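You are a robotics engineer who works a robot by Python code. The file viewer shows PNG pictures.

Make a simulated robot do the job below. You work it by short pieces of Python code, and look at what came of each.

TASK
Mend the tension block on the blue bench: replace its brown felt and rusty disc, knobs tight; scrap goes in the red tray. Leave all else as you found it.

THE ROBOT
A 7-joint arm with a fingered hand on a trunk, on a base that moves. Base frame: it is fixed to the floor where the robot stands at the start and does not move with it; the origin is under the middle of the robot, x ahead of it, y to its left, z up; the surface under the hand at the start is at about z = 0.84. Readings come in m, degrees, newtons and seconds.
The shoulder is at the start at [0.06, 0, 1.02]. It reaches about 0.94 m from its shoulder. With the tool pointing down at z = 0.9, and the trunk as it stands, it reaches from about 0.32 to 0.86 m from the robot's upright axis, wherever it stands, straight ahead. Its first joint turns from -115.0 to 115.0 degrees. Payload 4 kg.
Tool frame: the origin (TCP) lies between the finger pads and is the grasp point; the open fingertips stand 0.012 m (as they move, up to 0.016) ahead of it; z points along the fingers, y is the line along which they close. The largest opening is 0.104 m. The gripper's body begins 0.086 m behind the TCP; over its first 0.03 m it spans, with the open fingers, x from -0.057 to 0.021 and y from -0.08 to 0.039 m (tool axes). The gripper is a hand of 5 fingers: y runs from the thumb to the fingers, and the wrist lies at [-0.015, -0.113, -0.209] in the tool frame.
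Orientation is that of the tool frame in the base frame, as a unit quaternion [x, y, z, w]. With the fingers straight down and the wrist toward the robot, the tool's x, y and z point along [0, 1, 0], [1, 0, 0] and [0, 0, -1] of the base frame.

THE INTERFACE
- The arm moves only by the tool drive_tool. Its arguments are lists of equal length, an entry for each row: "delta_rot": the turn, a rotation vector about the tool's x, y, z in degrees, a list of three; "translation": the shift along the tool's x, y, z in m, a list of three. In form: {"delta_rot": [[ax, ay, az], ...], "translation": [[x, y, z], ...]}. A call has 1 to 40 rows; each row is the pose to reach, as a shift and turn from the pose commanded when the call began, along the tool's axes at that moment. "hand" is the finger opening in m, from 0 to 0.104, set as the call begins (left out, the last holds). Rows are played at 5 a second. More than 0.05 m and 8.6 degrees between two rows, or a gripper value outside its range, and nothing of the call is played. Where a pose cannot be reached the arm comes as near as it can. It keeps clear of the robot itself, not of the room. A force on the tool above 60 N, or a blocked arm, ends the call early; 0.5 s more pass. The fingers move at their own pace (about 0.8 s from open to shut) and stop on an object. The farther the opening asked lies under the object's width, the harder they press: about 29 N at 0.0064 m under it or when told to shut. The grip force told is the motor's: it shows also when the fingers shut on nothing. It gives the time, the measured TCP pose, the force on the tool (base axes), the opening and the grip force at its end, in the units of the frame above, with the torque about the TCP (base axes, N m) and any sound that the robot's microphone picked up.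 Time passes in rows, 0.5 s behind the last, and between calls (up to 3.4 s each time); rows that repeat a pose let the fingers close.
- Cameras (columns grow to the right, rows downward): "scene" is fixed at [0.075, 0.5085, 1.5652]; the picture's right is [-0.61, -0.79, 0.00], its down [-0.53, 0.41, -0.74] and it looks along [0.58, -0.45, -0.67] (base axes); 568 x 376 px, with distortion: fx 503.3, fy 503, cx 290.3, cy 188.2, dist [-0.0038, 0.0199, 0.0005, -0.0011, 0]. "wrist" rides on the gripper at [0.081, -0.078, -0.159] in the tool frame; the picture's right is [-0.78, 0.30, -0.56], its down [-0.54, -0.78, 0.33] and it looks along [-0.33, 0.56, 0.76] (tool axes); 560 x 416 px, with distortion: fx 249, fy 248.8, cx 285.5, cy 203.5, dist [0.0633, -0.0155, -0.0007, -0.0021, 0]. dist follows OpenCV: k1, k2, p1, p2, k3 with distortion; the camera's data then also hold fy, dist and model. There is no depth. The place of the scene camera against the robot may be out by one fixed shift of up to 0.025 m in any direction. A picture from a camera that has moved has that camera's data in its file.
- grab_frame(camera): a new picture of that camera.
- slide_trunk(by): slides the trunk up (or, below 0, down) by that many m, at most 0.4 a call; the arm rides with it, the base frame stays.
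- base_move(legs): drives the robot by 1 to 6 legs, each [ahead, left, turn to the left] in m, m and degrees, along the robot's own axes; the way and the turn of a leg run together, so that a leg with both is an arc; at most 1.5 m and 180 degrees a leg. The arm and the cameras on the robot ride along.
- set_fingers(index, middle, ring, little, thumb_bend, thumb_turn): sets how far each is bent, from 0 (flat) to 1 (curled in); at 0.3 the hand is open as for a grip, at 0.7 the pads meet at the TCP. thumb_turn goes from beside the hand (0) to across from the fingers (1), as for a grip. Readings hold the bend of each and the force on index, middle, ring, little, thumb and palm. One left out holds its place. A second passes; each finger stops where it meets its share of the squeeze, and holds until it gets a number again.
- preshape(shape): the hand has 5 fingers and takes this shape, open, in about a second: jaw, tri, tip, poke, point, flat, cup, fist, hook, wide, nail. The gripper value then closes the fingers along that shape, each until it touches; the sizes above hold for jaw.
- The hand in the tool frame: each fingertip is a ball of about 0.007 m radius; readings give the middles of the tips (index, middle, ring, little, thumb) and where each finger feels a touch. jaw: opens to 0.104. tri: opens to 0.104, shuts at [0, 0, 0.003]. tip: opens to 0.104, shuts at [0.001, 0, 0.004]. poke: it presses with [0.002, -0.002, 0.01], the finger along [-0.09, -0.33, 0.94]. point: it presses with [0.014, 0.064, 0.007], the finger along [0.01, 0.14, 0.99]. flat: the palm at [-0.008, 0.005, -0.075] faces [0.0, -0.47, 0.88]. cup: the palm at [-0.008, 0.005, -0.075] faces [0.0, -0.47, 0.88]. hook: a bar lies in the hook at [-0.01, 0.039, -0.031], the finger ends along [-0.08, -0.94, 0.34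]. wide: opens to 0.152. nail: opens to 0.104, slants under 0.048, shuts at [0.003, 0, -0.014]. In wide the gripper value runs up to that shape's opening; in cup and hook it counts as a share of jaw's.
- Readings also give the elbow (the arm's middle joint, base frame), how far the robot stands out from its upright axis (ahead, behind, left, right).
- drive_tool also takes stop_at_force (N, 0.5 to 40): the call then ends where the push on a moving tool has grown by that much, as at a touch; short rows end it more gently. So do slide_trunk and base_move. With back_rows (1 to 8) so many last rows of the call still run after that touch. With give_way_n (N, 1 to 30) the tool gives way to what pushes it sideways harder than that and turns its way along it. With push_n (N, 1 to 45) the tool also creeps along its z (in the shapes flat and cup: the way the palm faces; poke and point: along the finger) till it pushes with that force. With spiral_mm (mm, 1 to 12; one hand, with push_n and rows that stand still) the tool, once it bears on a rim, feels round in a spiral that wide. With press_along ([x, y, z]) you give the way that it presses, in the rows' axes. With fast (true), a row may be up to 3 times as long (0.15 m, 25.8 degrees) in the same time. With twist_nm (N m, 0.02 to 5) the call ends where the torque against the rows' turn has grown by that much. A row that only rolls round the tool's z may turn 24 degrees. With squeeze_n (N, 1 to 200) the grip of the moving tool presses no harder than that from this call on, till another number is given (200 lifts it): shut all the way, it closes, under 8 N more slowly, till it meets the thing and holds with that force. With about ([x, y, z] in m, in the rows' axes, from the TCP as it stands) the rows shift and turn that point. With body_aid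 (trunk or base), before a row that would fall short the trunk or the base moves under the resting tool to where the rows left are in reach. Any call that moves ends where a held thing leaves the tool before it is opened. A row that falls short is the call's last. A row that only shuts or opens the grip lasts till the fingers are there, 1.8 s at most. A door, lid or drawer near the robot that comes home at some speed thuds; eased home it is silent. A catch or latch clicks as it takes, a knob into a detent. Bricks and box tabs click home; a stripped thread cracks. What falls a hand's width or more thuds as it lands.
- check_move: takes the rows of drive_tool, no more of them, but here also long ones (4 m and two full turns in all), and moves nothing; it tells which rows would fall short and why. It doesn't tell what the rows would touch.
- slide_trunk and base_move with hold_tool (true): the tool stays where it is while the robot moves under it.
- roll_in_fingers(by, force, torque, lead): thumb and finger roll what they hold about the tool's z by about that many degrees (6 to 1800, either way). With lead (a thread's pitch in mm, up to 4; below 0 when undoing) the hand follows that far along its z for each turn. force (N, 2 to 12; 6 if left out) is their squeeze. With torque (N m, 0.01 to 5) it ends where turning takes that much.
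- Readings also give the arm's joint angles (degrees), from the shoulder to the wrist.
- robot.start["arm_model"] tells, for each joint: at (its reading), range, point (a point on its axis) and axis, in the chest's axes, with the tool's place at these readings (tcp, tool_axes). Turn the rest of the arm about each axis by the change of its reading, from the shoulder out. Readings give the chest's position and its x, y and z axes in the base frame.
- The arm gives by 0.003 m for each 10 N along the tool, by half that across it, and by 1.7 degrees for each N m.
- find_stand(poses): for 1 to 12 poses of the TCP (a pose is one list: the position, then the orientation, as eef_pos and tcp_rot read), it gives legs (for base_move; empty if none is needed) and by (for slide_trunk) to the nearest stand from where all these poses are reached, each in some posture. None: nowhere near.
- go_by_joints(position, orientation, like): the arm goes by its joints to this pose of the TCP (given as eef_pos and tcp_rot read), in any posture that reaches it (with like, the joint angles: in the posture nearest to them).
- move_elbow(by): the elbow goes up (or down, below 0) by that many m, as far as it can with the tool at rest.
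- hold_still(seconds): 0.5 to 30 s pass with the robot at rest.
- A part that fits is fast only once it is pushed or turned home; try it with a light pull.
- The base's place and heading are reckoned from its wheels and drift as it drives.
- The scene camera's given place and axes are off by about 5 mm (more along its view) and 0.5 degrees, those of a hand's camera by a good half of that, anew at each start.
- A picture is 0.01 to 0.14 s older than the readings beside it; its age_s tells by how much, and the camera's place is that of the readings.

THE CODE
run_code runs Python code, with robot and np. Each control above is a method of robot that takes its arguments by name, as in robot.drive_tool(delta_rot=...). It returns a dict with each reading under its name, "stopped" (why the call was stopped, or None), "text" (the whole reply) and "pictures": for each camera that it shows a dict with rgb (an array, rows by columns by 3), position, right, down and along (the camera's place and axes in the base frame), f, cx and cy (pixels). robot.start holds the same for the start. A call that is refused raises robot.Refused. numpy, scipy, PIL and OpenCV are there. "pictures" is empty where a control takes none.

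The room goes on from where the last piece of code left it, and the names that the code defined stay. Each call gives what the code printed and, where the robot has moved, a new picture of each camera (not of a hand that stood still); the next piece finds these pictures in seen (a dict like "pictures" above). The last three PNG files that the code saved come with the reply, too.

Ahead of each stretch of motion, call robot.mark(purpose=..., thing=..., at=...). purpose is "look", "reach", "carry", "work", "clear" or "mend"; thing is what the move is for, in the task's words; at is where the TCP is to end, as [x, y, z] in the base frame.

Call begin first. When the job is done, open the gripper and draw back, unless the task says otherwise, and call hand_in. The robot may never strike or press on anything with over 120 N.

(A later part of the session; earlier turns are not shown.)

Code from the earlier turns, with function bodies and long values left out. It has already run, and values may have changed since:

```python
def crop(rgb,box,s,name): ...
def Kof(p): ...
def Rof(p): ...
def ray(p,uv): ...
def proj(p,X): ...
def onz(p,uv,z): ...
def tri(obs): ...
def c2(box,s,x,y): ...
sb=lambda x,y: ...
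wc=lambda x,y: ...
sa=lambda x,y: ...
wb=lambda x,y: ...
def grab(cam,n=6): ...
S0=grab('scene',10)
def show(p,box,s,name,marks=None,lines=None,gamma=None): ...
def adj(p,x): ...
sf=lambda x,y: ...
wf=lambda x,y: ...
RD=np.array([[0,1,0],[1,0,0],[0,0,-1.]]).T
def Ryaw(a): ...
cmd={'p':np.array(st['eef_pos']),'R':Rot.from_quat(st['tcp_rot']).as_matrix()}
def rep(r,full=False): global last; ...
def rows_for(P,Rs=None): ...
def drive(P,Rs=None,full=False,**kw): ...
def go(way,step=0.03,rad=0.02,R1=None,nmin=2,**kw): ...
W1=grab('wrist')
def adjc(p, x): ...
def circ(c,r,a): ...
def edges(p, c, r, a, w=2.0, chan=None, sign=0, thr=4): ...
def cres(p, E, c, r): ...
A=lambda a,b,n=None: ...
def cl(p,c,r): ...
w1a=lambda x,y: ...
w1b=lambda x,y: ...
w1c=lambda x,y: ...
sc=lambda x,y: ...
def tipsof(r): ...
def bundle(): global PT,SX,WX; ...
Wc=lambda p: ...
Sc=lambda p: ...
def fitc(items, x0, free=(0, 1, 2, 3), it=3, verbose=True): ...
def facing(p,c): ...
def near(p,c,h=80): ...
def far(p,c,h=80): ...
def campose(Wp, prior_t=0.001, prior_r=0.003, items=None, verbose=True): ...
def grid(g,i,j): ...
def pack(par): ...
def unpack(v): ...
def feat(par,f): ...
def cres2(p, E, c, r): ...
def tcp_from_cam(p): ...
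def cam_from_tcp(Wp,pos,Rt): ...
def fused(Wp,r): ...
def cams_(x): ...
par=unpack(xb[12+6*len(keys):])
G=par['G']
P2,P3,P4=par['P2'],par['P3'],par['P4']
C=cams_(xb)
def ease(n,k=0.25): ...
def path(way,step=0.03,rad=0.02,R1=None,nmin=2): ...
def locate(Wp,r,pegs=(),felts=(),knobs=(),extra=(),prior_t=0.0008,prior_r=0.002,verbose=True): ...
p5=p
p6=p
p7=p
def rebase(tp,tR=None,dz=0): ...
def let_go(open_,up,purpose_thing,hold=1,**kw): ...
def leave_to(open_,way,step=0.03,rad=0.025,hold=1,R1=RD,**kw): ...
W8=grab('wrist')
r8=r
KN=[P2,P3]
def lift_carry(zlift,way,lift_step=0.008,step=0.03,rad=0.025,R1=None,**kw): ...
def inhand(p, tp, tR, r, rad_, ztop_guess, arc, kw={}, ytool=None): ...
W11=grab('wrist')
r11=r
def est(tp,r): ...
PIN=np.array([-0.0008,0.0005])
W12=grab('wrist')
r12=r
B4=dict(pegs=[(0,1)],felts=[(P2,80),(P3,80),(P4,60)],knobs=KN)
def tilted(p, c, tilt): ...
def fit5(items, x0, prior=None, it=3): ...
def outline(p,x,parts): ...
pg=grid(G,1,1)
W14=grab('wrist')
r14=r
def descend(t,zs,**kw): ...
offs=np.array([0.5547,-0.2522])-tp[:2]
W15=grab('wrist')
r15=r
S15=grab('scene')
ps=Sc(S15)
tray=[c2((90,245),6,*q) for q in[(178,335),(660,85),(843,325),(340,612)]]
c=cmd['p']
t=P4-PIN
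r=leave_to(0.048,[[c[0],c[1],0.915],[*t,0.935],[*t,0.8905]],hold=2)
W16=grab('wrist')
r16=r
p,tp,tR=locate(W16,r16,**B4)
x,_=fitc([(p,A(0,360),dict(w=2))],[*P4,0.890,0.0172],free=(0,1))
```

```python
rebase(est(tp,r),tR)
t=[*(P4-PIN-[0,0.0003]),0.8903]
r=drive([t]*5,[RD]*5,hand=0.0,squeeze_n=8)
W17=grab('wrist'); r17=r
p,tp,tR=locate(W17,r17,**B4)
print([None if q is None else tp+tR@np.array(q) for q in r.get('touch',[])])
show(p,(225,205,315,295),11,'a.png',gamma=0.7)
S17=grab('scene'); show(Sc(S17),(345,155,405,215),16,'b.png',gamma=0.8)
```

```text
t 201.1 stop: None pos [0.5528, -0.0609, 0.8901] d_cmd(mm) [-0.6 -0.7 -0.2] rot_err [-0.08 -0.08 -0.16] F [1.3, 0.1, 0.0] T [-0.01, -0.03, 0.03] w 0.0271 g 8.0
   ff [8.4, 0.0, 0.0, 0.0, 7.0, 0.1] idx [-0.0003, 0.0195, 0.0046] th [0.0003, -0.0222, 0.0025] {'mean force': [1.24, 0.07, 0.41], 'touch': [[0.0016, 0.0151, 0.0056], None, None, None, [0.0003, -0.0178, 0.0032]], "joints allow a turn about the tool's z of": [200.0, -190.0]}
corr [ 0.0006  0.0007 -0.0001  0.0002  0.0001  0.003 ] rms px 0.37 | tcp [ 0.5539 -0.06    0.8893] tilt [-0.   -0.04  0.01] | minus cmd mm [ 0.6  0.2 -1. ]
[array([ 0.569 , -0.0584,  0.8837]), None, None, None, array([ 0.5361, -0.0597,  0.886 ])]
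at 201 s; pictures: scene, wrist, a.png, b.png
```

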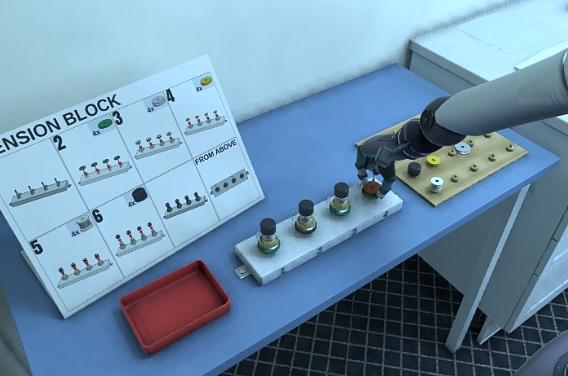

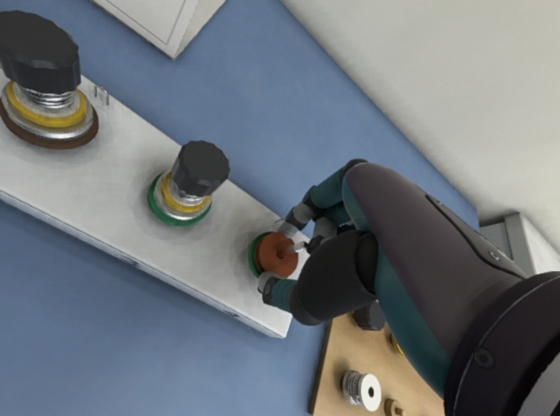

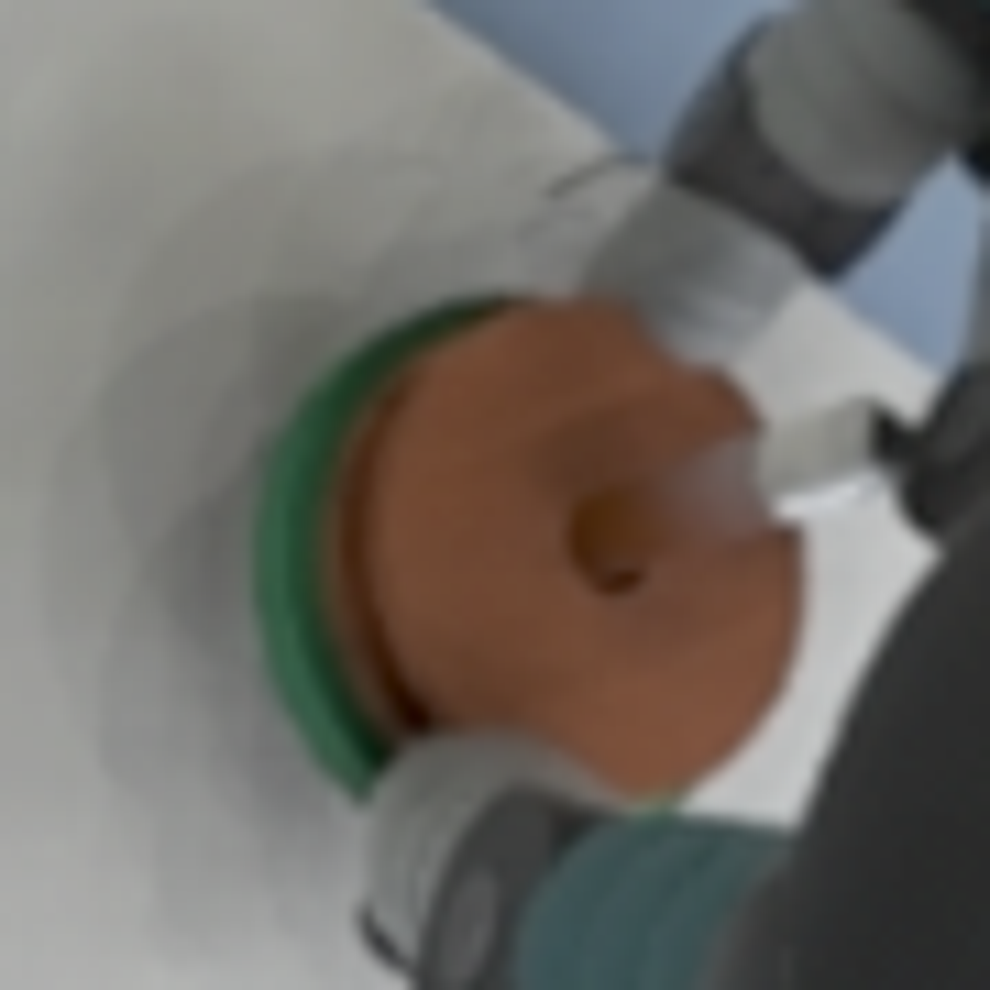

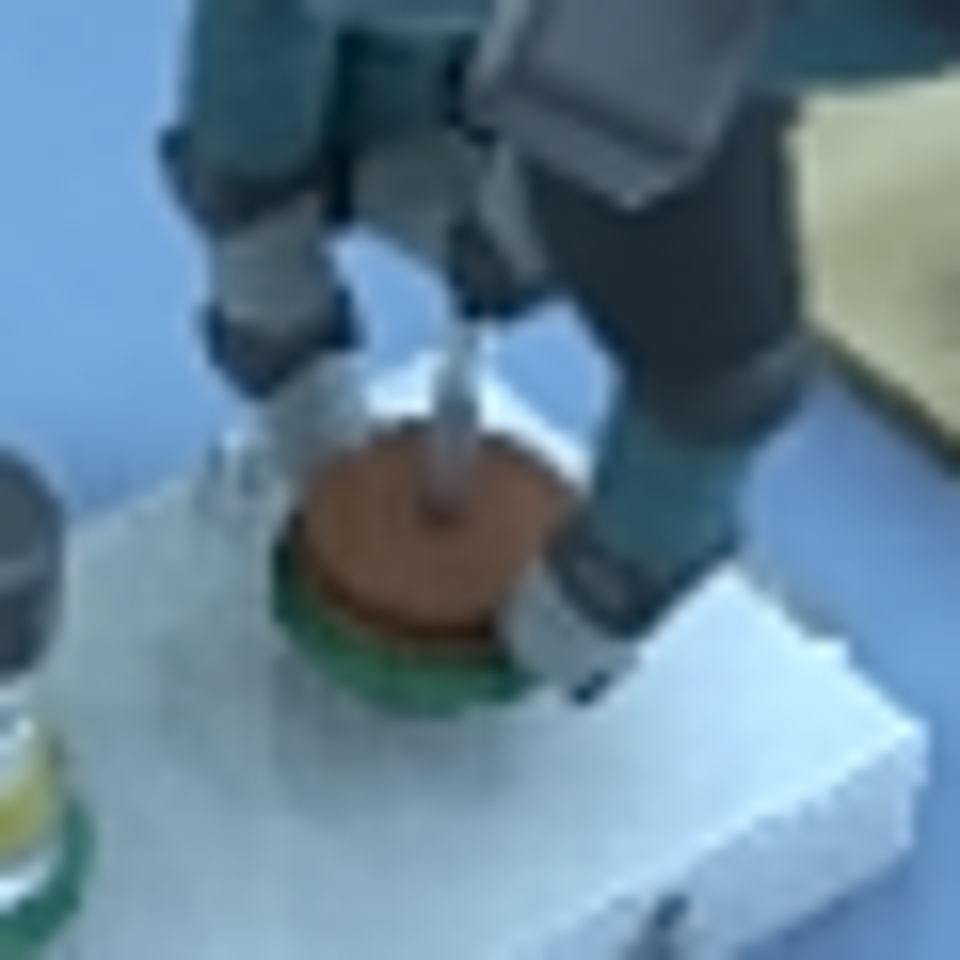

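```python
rebase(est(tp,r),tR); t=np.array([0.573,0.335])
robot.mark(purpose='carry',thing='rusty disc',at=[0.573,0.335,0.859])
c=cmd['p'].copy()
r=lift_carry(0.938,[[c[0],c[1],0.972],[0.570,0.25,0.972],[*t,0.93],[*t,0.862]],R1=RD,step=0.042,rad=0.03)
W18=grab('wrist'); r18=r; S18=grab('scene')
show(Sc(S18),(100,200,280,370),6,'a.png')
show(Sc(S18),(345,155,405,215),12,'b.png',gamma=0.8)
```

```text
t 207.3 stop: None pos [0.5725, 0.336, 0.8619] d_cmd(mm) [-0.5  1.  -0.1] rot_err [-0.16  0.   -0.16] F [0.2, 0.2, 0.0] T [0.0, 0.02, 0.02] w 0.027 g 7.5
   ff [7.5, 0.0, 0.0, 0.1, 7.6, 0.1] idx [-0.0003, 0.019, 0.0036] th [0.0003, -0.0236, 0.0031] {'touch': [[0.0007, 0.0146, 0.0045], None, None, None, [0.0008, -0.0184, 0.0034]], "joints allow a turn about the tool's z of": [100.0, -160.0]}
at 207 s; pictures: scene, wrist, a.png, b.png
```

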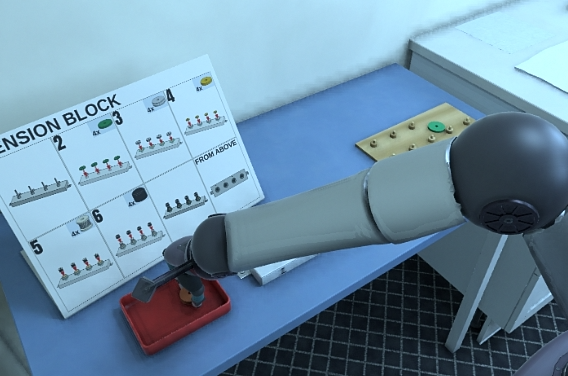

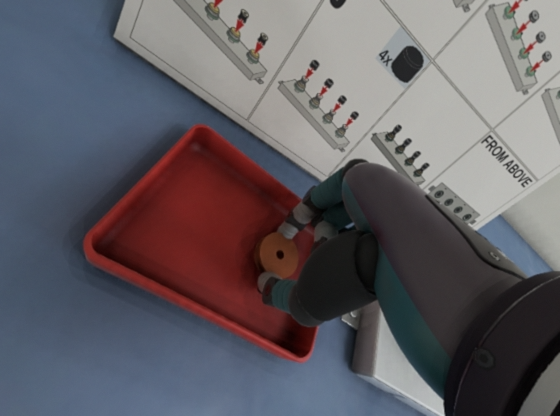

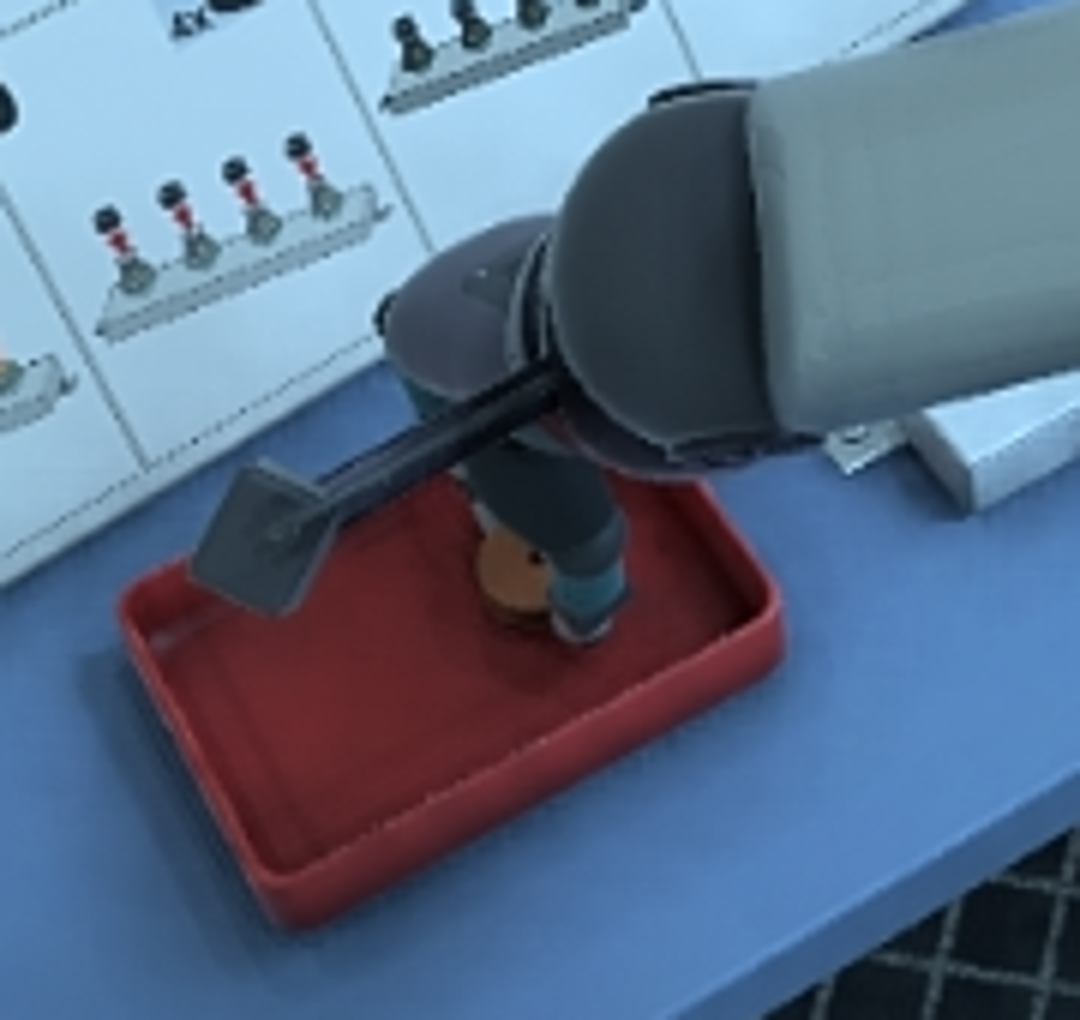

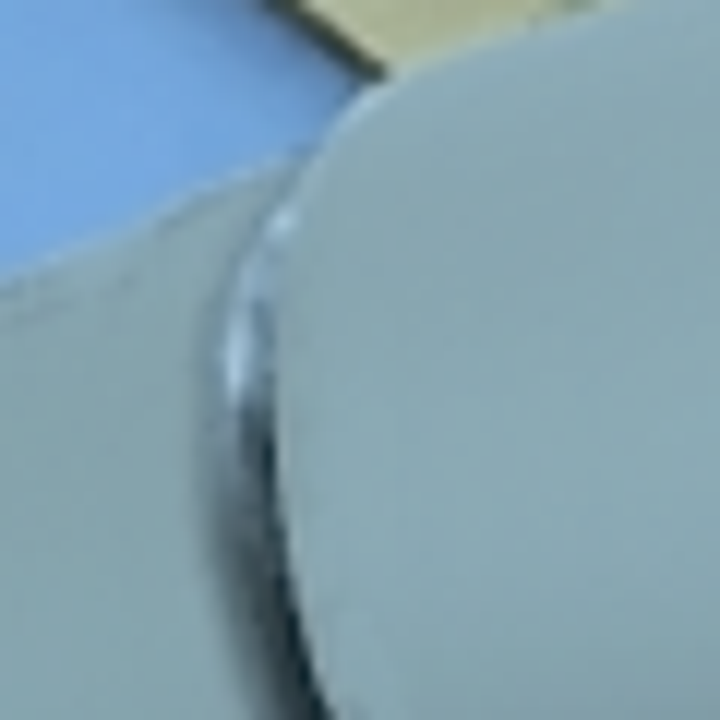

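```python
pa=locate(W14,r14,pegs=[(2,0),(3,0),(0,1),(0,2),(0,3),(2,1),(3,1)],verbose=False)[0]
xs,_=fitc([(p5,A(0,360),{}),(Sc(S0),A(0,360),{}),(Wc(W1),A(0,360),{})],[0.5501,-0.3453,0.8556,0.0172])
xs,_=fitc([(p5,A(0,360),dict(w=1.5)),(p6,A(0,360),dict(w=1.5))],[xs[0],xs[1],0.8556,0.0033],free=(0,1))
xg,_=fitc([(Sc(S0),far(Sc(S0),[0.64,-0.36],100),{}),(C[0],A(0,180),{})],[0.6386,-0.3615,0.852,0.02],free=(0,1,2))
c=cmd['p'].copy()
r=drive([c-[0,0,0.003],c-[0,0,0.005]],stop_at_force=5)
t=xs[:2]-PIN
robot.mark(purpose='reach',thing='new disc',at=[float(t[0]),float(t[1]),0.858])
c=cmd['p'].copy()
r=leave_to(0.048,[[c[0],c[1],0.93],[0.57,0.26,0.975],[0.555,-0.08,0.965],[*t,0.925],[*t,0.880]],hold=2,step=0.045,rad=0.04)
W19=grab('wrist'); r19=r; S19=grab('scene')
p,tp,tR=locate(W19,r19,pegs=[(0,2),(0,3),(2,1),(3,1),(2,0),(3,0),(2,2),(1,2),(0,1)])
xs,_=fitc([(p,A(0,360),dict(w=2))],[xs[0],xs[1],0.8556,0.0033],free=(0,1))
show(p,(215,195,325,305),9,'a.png',lines=[cl(p,xs[:3],0.0172)],gamma=0.7)
show(Sc(S19),(100,200,420,370),3,'b.png')
```

```text
[ 0.5486 -0.3432  0.8573  0.0173] n [44, 42, 44] rms 0.31
[ 0.549  -0.3452  0.8556  0.0033] n [46, 46] rms 0.14
[ 0.6341 -0.3546  0.8596  0.02  ] n [26, 20] rms 0.33
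t 208.1 stop: None pos [0.5745, 0.3336, 0.8578] d_cmd(mm) [ 1.5 -1.4  0.8] rot_err [-0.08 -0.08  0.  ] F [1.5, -0.5, 0.5] T [0.03, 0.0, -0.04] w 0.027 g 8.4
   ff [7.5, 0.0, 0.0, 0.1, 7.6, 0.0] idx [-0.0003, 0.019, 0.0036] th [0.0003, -0.0236, 0.0031] {'touch': [[0.0011, 0.0157, 0.0048], None, None, None, [-0.0004, -0.0184, 0.003]], "joints allow a turn about the tool's z of": [100.0, -160.0]}
t 215.7 stop: None pos [0.5501, -0.3459, 0.8811] d_cmd(mm) [ 0.3 -0.2  1.1] rot_err [-0.08 -0.08 -0.16] F [0.2, 0.3, -0.3] T [0.01, -0.01, -0.01] w 0.0488 g 0.0
   ff [0.1, 0.0, 0.0, 0.0, 0.1, 0.0] idx [-0.0001, 0.0314, 0.0041] th [-0.0001, -0.0329, 0.0034] {"joints allow a turn about the tool's z of": [170.0, -90.0]}
corr [ 0.0014 -0.0013  0.0003 -0.0004  0.0032 -0.0001] rms px 0.35 | tcp [ 0.5503 -0.3471  0.8808] tilt [-0.01  0.11 -0.11] | minus cmd mm [ 0.5 -1.4  0.8]
[ 0.5494 -0.3436  0.8556  0.0033] n [46] rms 0.24
at 216 s; pictures: scene, wrist, a.png, b.png
```

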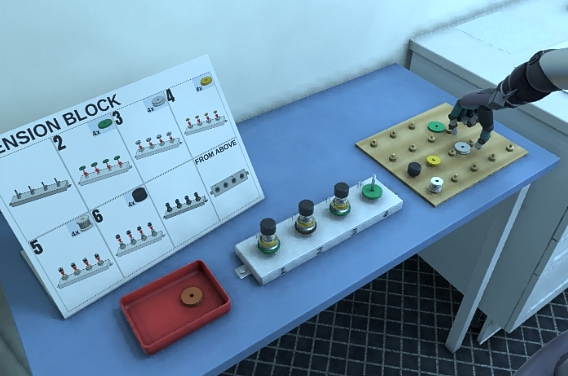

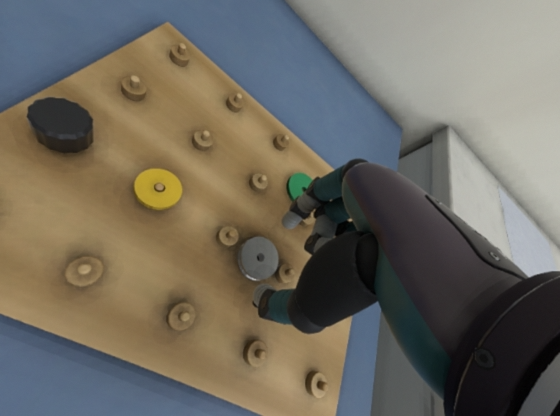

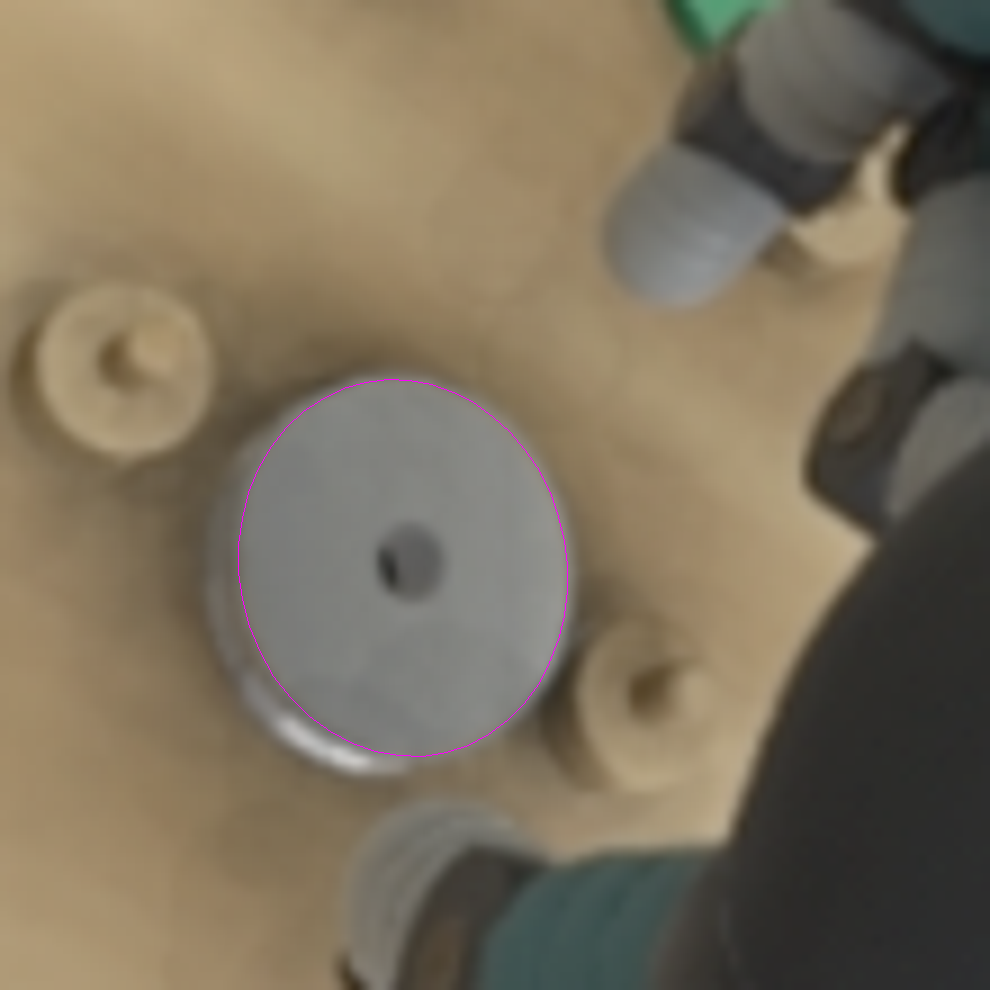

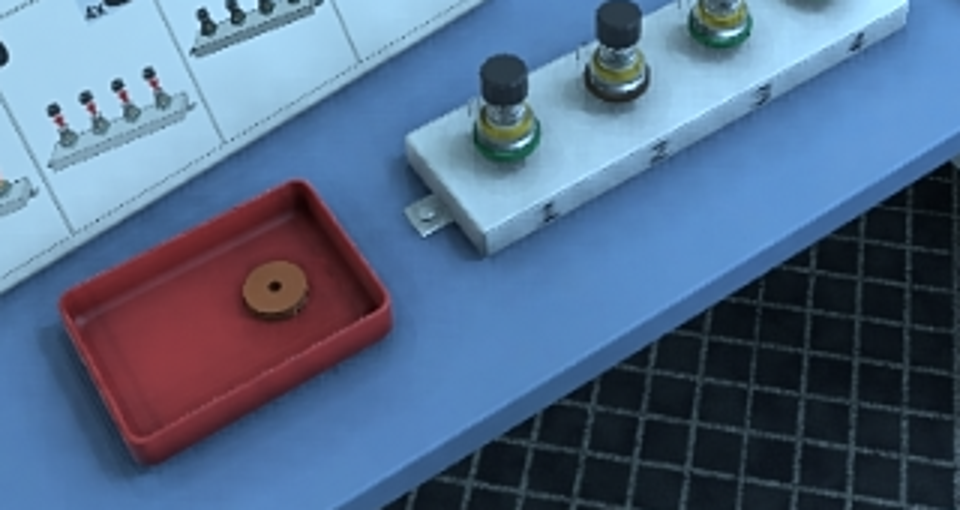

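```python
xs,_=fitc([(p,A(0,360),dict(w=1.5))],[0.549,-0.3435,0.8567,0.0033],free=(0,1))
xs2,_=fitc([(p,far(p,xs,110),dict(w=1.5))],[0.549,-0.3435,0.8567,0.0172],free=(0,1))
rebase(est(tp,r),tR); t=(xs[:2]+xs2[:2])/2-PIN; print(t)
r=descend(t,[0.876,0.870,0.865,0.862,0.860,0.8585],stop_at_force=5)
W20=grab('wrist'); r20=r
BS=dict(pegs=[(0,2),(0,3),(2,1),(3,1),(2,0),(3,0),(2,2),(1,2),(0,1)])
p,tp,tR=locate(W20,r20,**BS)
xs,_=fitc([(p,far(p,xs,110),dict(w=2))],[xs[0],xs[1],0.8567,0.0172],free=(0,1))
show(p,(215,195,325,305),9,'a.png',lines=[cl(p,xs[:3],0.0172)],gamma=0.7)
```

```text
[ 0.5489 -0.3431  0.8567  0.0033] n [46] rms 0.22
[ 0.5492 -0.3434  0.8567  0.0172] n [28] rms 0.34
[ 0.5499 -0.3438]
t 217.3 stop: None pos [0.5483, -0.342, 0.8594] d_cmd(mm) [-1.6  1.8  0.9] rot_err [-0.08 -0.08  0.  ] F [-0.1, -0.8, 2.7] T [0.01, -0.12, 0.0] w 0.0488 g 0.1
   ff [3.2, 0.0, 0.0, 0.1, 0.2, 0.0] idx [-0.0001, 0.0314, 0.0041] th [-0.0001, -0.0329, 0.0034] {'touch': [[0.0019, 0.0331, 0.0118], None, None, None, None], "joints allow a turn about the tool's z of": [170.0, -100.0]}
corr [ 0.0015 -0.0017  0.0008  0.0008  0.0027 -0.0015] rms px 0.39 | tcp [ 0.5495 -0.3432  0.8598] tilt [ 0.05 -0.   -0.07] | minus cmd mm [-0.3  0.6  1.3]
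[ 0.5493 -0.3434  0.8567  0.0172] n [28] rms 0.32
at 217 s; pictures: scene, wrist, a.png
```

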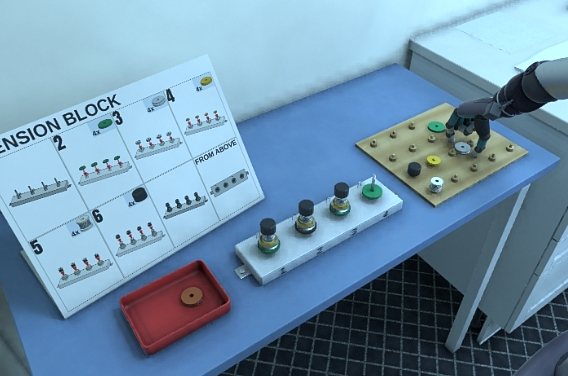

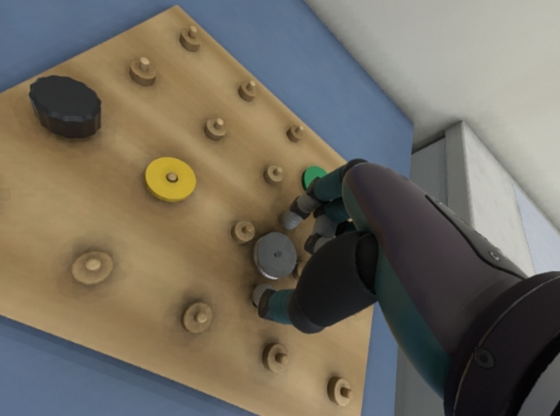

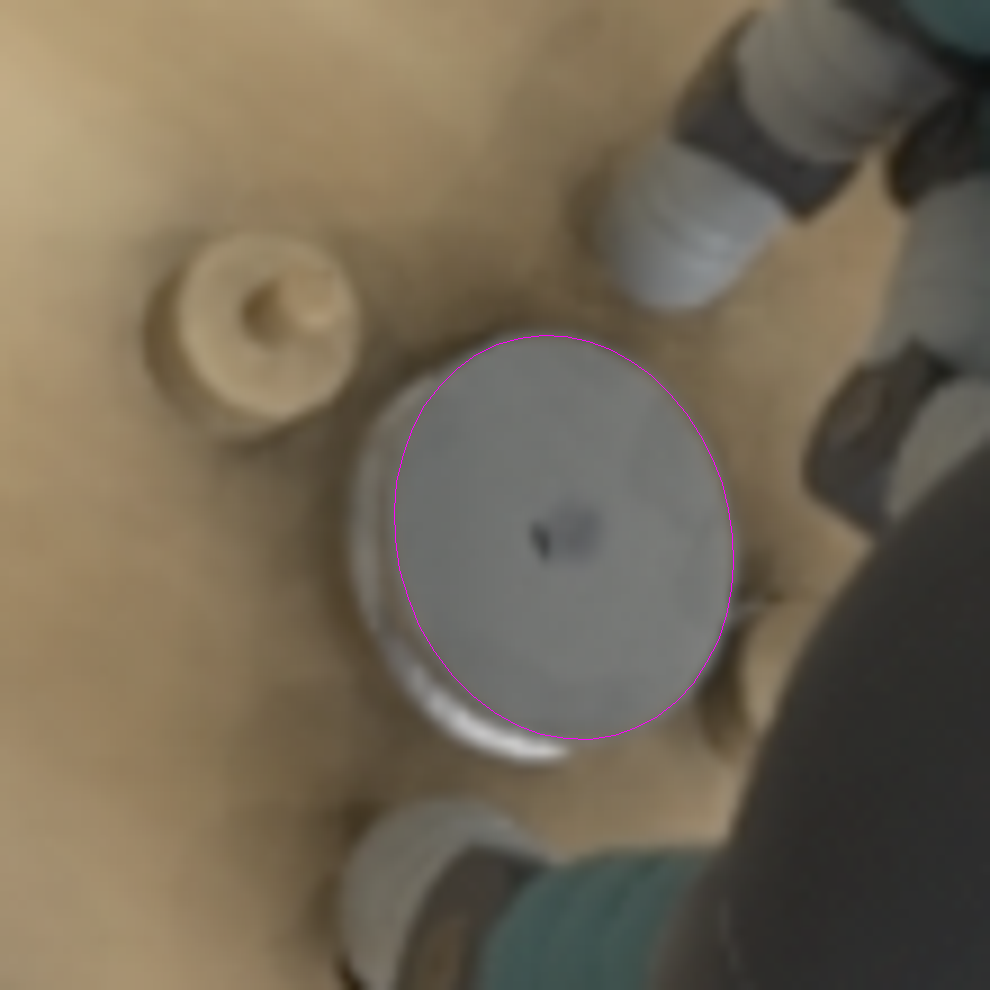

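```python
c=cmd['p']+[0.0004,-0.0005,0.0002]
r=drive([c]*5,[RD]*5,hand=0.0,squeeze_n=8)
W21=grab('wrist'); r21=r
p,tp,tR=locate(W21,r21,**BS)
print([None if q is None else tp+tR@np.array(q) for q in r.get('touch',[])])
show(p,(225,205,315,295),11,'a.png',gamma=0.7)
S21=grab('scene'); show(Sc(S21),(435,120,495,175),16,'b.png',gamma=0.8)
```

```text
t 219.0 stop: None pos [0.5489, -0.3419, 0.861] d_cmd(mm) [-1.4  2.4  2.3] rot_err [ 0.08 -0.41  0.  ] F [1.9, -0.1, 3.6] T [0.03, -0.14, -0.02] w 0.0288 g 7.6
   ff [9.2, 0.0, 0.0, 0.1, 4.9, 0.1] idx [0.0002, 0.0219, 0.0039] th [-0.0001, -0.0219, 0.0031] {'mean force': [1.52, 0.01, 4.46], 'touch': [[0.0025, 0.019, 0.0077], None, None, None, [-0.0004, -0.0157, 0.0029]], "joints allow a turn about the tool's z of": [170.0, -100.0]}
corr [ 0.0021 -0.0014  0.0001  0.      0.0051 -0.0005] rms px 0.43 | tcp [ 0.55   -0.3441  0.8602] tilt [ 0.09 -0.11 -0.13] | minus cmd mm [-0.3  0.2  1.5]
[array([ 0.569 , -0.3416,  0.8525]), None, None, None, array([ 0.5343, -0.3444,  0.8572])]
at 219 s; pictures: scene, wrist, a.png, b.png
```

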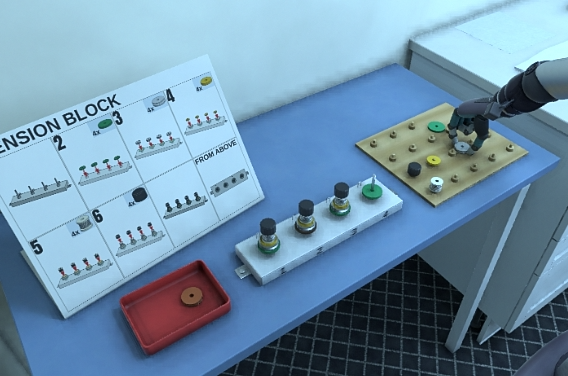

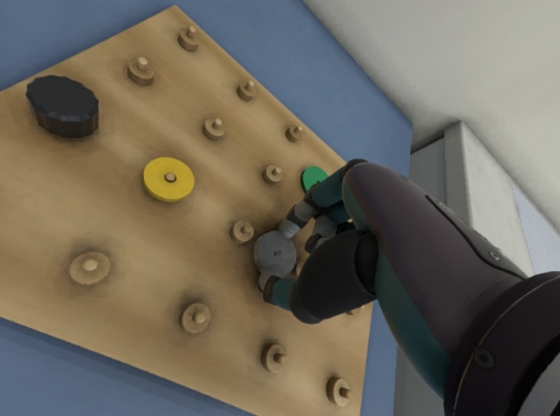

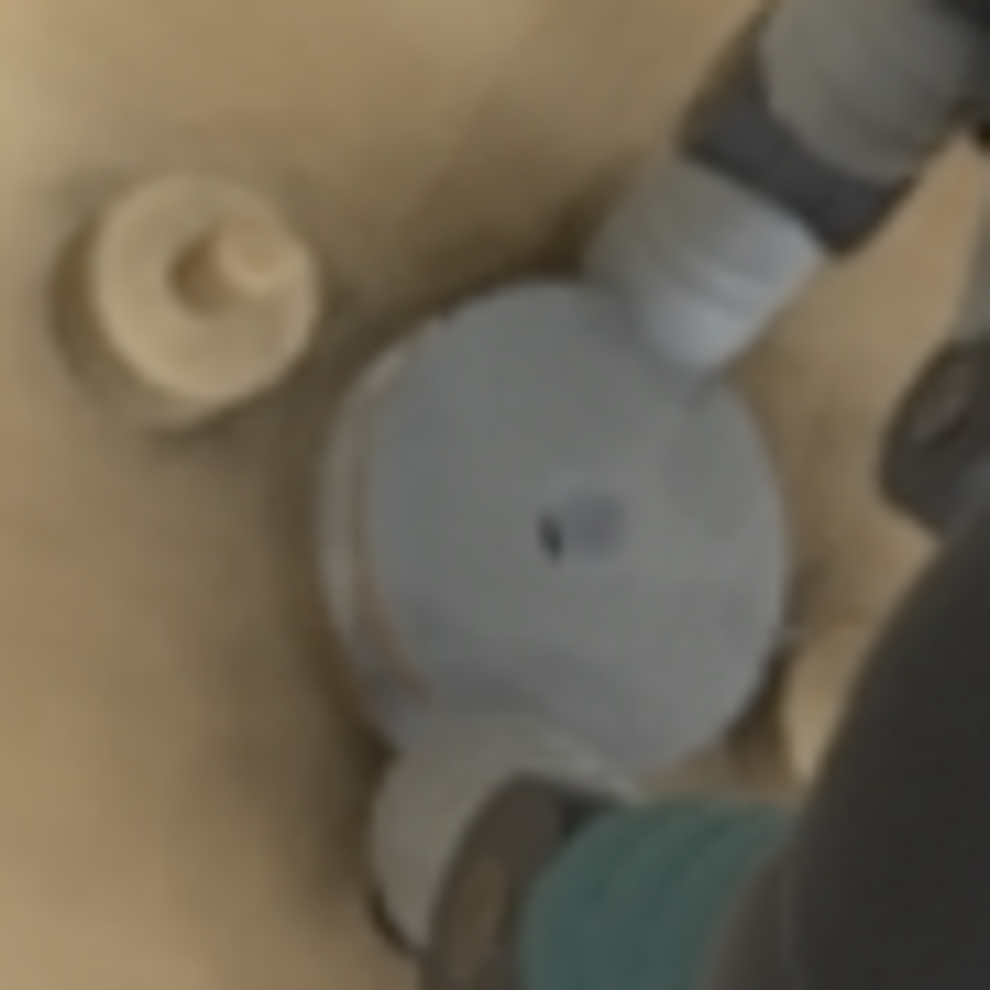

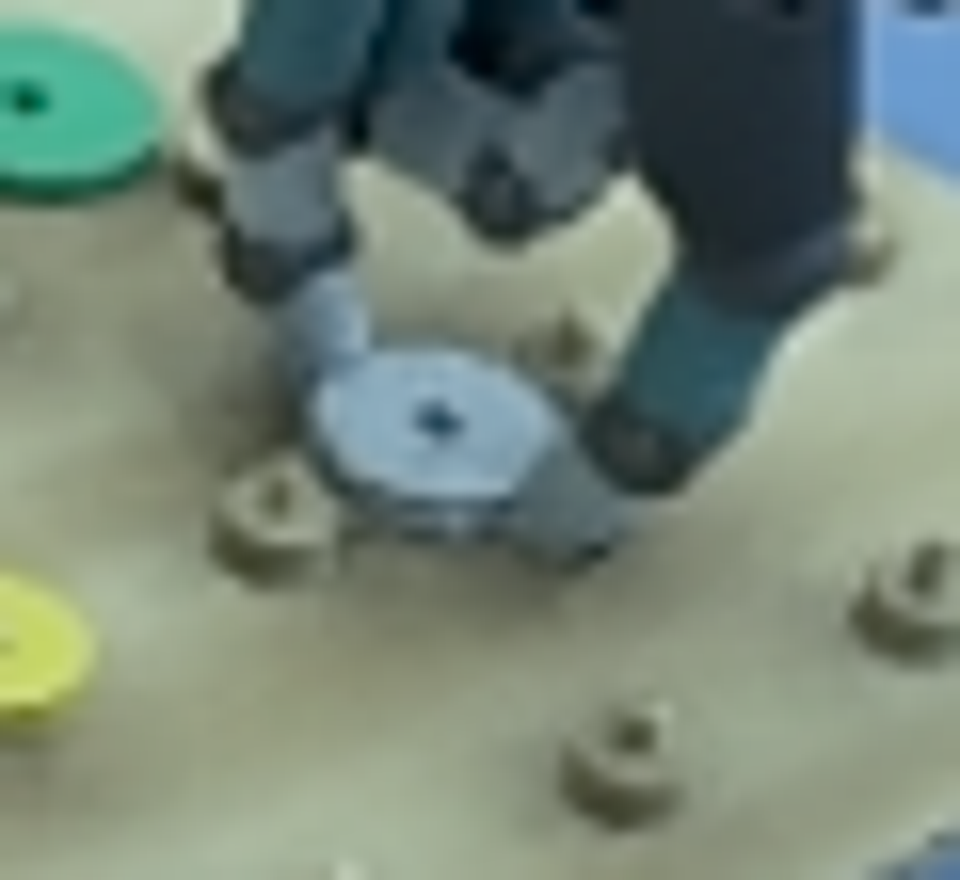

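```python
robot.mark(purpose='carry',thing='new disc',at=[float(P4[0]),float(P4[1]),0.893])
c=cmd['p'].copy()
r=drive([c+[0,0,z] for z in(0.002,0.005,0.010,0.016,0.022)])
W22=grab('wrist'); r22=r; S22=grab('scene')
p,tp,tR=locate(W22,r22,**BS)
ps=Sc(S22)
x=fit5([(p,0,0.0172,A(215,335),{}),(p,0,0.0172,A(25,70),{}),(p,-0.009,0.0172,A(80,150),{}),(ps,0,0.0172,A(215,340),{}),(ps,0,0.0172,A(50,150),{})],[tp[0]-0.0005,tp[1]+0.0005,tp[2]-0.003,0,0],prior=[0.0006,0.002,0.003,0.2,0.2])
show(p,(225,205,315,295),11,'a.png',lines=outline(p,x,[(0,0.0172,A(0,360)),(-0.009,0.0172,A(60,200)),(0,0.0033,A(0,360))]),gamma=0.7)
show(ps,(435,110,495,165),16,'b.png',gamma=0.8)
```

```text
t 220.5 stop: None pos [0.5476, -0.3438, 0.8782] d_cmd(mm) [-2.7  0.5 -2.5] rot_err [-0.16  0.   -0.08] F [0.0, 0.3, 0.3] T [0.03, 0.0, 0.03] w 0.0281 g 8.1
   ff [7.4, 0.1, 0.0, 0.0, 7.2, 0.0] idx [0.0002, 0.0219, 0.0039] th [0.0, -0.0206, 0.0032] {'touch': [[0.0001, 0.0172, 0.0047], None, None, None, [0.0005, -0.0163, 0.0023]], "joints allow a turn about the tool's z of": [170.0, -100.0]}
corr [ 0.0016 -0.001   0.0012  0.0001  0.0009 -0.0004] rms px 0.36 | tcp [ 0.5498 -0.3446  0.8797] tilt [-0.05  0.05 -0.1 ] | minus cmd mm [-0.4 -0.3 -1. ]
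centre [ 0.5505 -0.3439  0.8765] tilt deg [-3.1 -0.5] n [14, 5, 5, 12, 13] rms 0.34
at 220 s; pictures: scene, wrist, a.png, b.png
```

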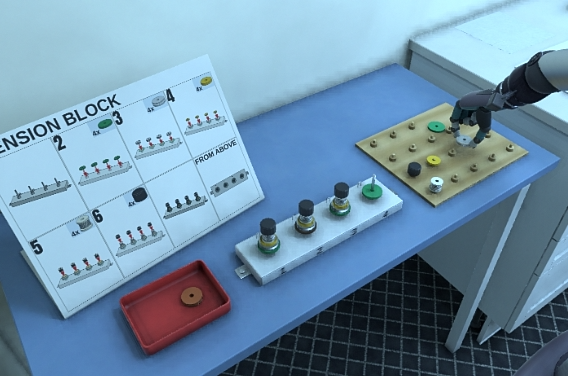

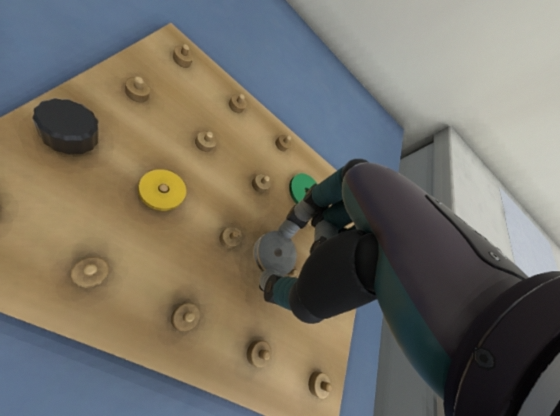

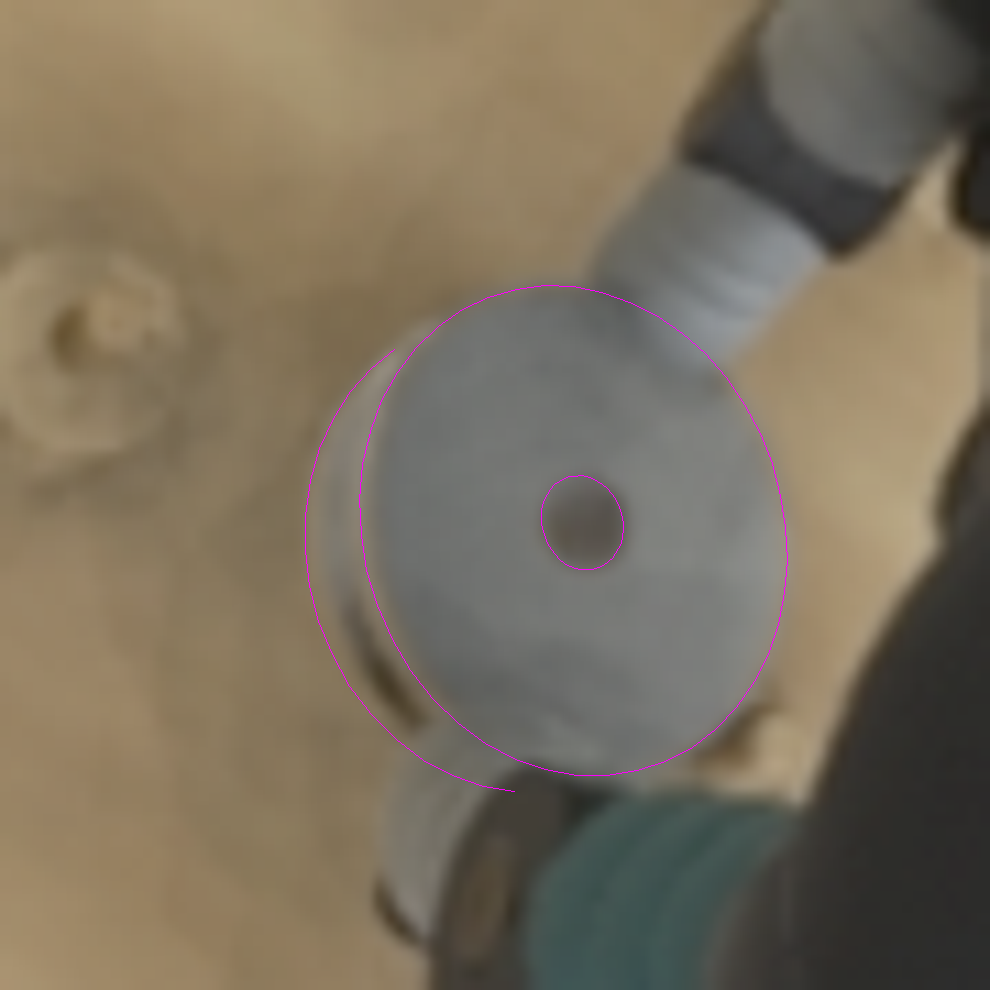

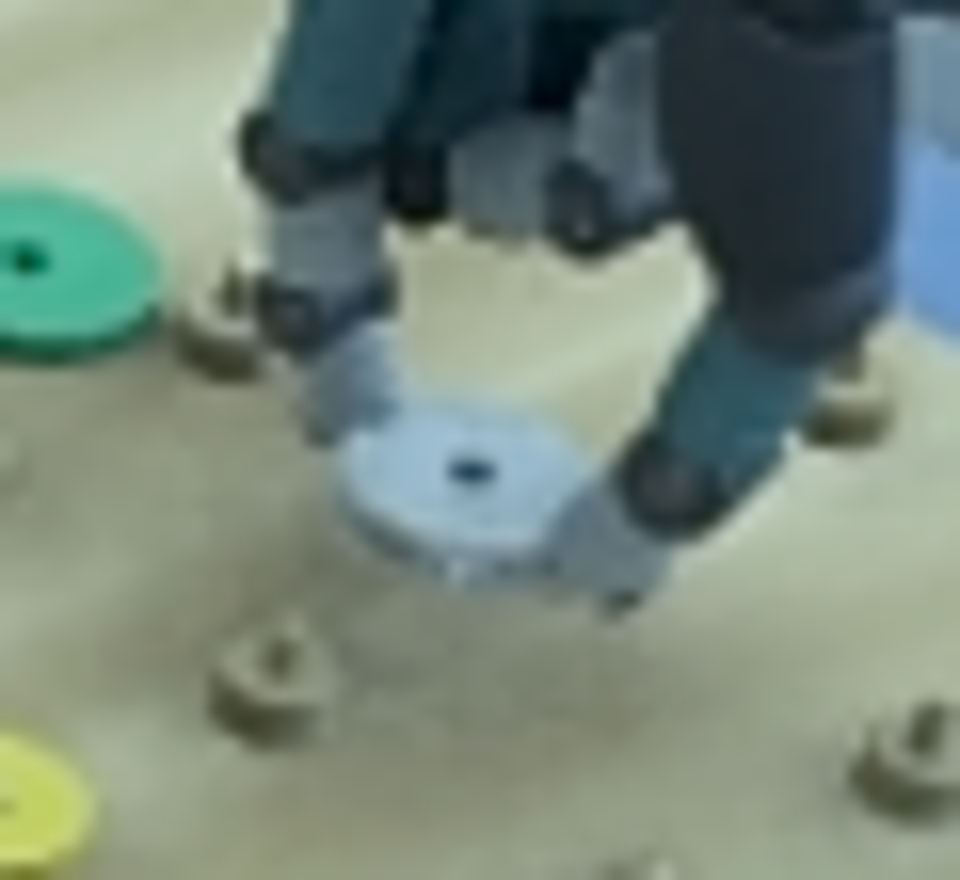

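```python
p8=locate(W8,r8,pegs=[(0,0),(0,1)],felts=[(P2,80),(P3,80),(P4,60)],knobs=KN,verbose=False)[0]
p11=locate(W11,r11,pegs=[(2,0),(3,0),(0,1),(0,2)],felts=[(P4,85)],verbose=False)[0]
p12=locate(W12,r12,**B4,verbose=False)[0]
print('post top',tri([(p5,c2((30,105),10,556,240)),(p7,c2((20,55),9,585,215)),(p11,c2((90,10),9,752,215)),(p12,c2((215,195),9,757,473)),(p8,c2((215,195),9,682,478))]),P4)
offs=np.array([0.0003,0.0007]); rebase(est(tp,r),tR); t=P4-offs; c=cmd['p']
r=go([[c[0],c[1]+0.01,0.93],[t[0],t[1]-0.03,0.96],[*t,0.955],[*t,0.942]],R1=RD,step=0.035,rad=0.03)
W23=grab('wrist'); r23=r; S23=grab('scene'); ps=Sc(S23)
B4b=dict(pegs=[(0,1),(0,2)],felts=[(P2,80),(P3,80),(P4,70)],knobs=KN)
p,tp,tR=locate(W23,r23,**B4b)
inhand(p,tp,tR,r,0.0033,tp[2]-0.003,A(0,360),dict(w=2.0))
x=fit5([(p,0,0.0172,A(215,335),{}),(p,0,0.0172,A(25,70),{}),(p,-0.009,0.0172,A(80,150),{}),(p,0,0.0033,A(0,360),{}),(ps,0,0.0172,A(215,340),{}),(ps,0,0.0172,A(50,150),{})],[tp[0]+0.0003,tp[1]+0.0007,tp[2]-0.003,0,0],prior=[0.0006,0.002,0.003,0.2,0.2])
show(p,(215,205,315,305),10,'a.png',lines=outline(p,x,[(0,0.0172,A(0,360)),(-0.009,0.0172,A(60,200)),(0,0.0033,A(0,360))])+[proj(p,[[*P4,0.881],[*P4,0.922]])],gamma=0.7)
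show(ps,(345,145,405,205),16,'b.png',lines=[proj(ps,[[*P4,0.881],[*P4,0.922]])],gamma=0.8)
```

```text
post top (array([ 0.5527, -0.0591,  0.9218]), [0.0001, 0.0002, 0.0004, 0.0001, 0.0002]) [ 0.5526 -0.0594]
t 224.8 stop: None pos [0.5499, -0.059, 0.9438] d_cmd(mm) [-2.4  1.1  1.8] rot_err [-0.16 -0.    0.  ] F [-0.4, -0.2, -0.5] T [0.03, 0.01, 0.03] w 0.0281 g 8.0
   ff [7.1, 0.1, 0.1, 0.0, 7.2, 0.1] idx [0.0001, 0.0215, 0.0039] th [0.0, -0.0206, 0.0032] {'touch': [[0.0001, 0.0171, 0.0037], None, None, None, [-0.0005, -0.0167, 0.0026]], "joints allow a turn about the tool's z of": [0.0, -180.0]}
corr [ 0.0007  0.0003 -0.0001  0.0014 -0.0014  0.0004] rms px 0.34 | tcp [ 0.5508 -0.0583  0.943 ] tilt [ 0.02 -0.04  0.03] | minus cmd mm [-1.5  1.8  1. ]
touch mid [-0.0002  0.0002  0.0032] tips mid [0.0001 0.0004 0.0036]
   tool [-0.0007  0.002   0.005 ] base [ 0.5527 -0.059   0.938 ]
   tool [-0.0002  0.0015  0.004 ] base [ 0.5522 -0.0585  0.939 ]
   tool [0.0003 0.001  0.003 ] base [ 0.5518 -0.058   0.94  ]
   tool [0.0008 0.0005 0.002 ] base [ 0.5513 -0.0575  0.941 ]
   tool [0.0013 0.     0.001 ] base [ 0.5508 -0.057   0.942 ]
centre [ 0.5519 -0.058   0.9396] tilt deg [-1.7  1.4] n [14, 6, 9, 46, 12, 11] rms 0.54
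at 225 s; pictures: scene, wrist, a.png, b.png
```

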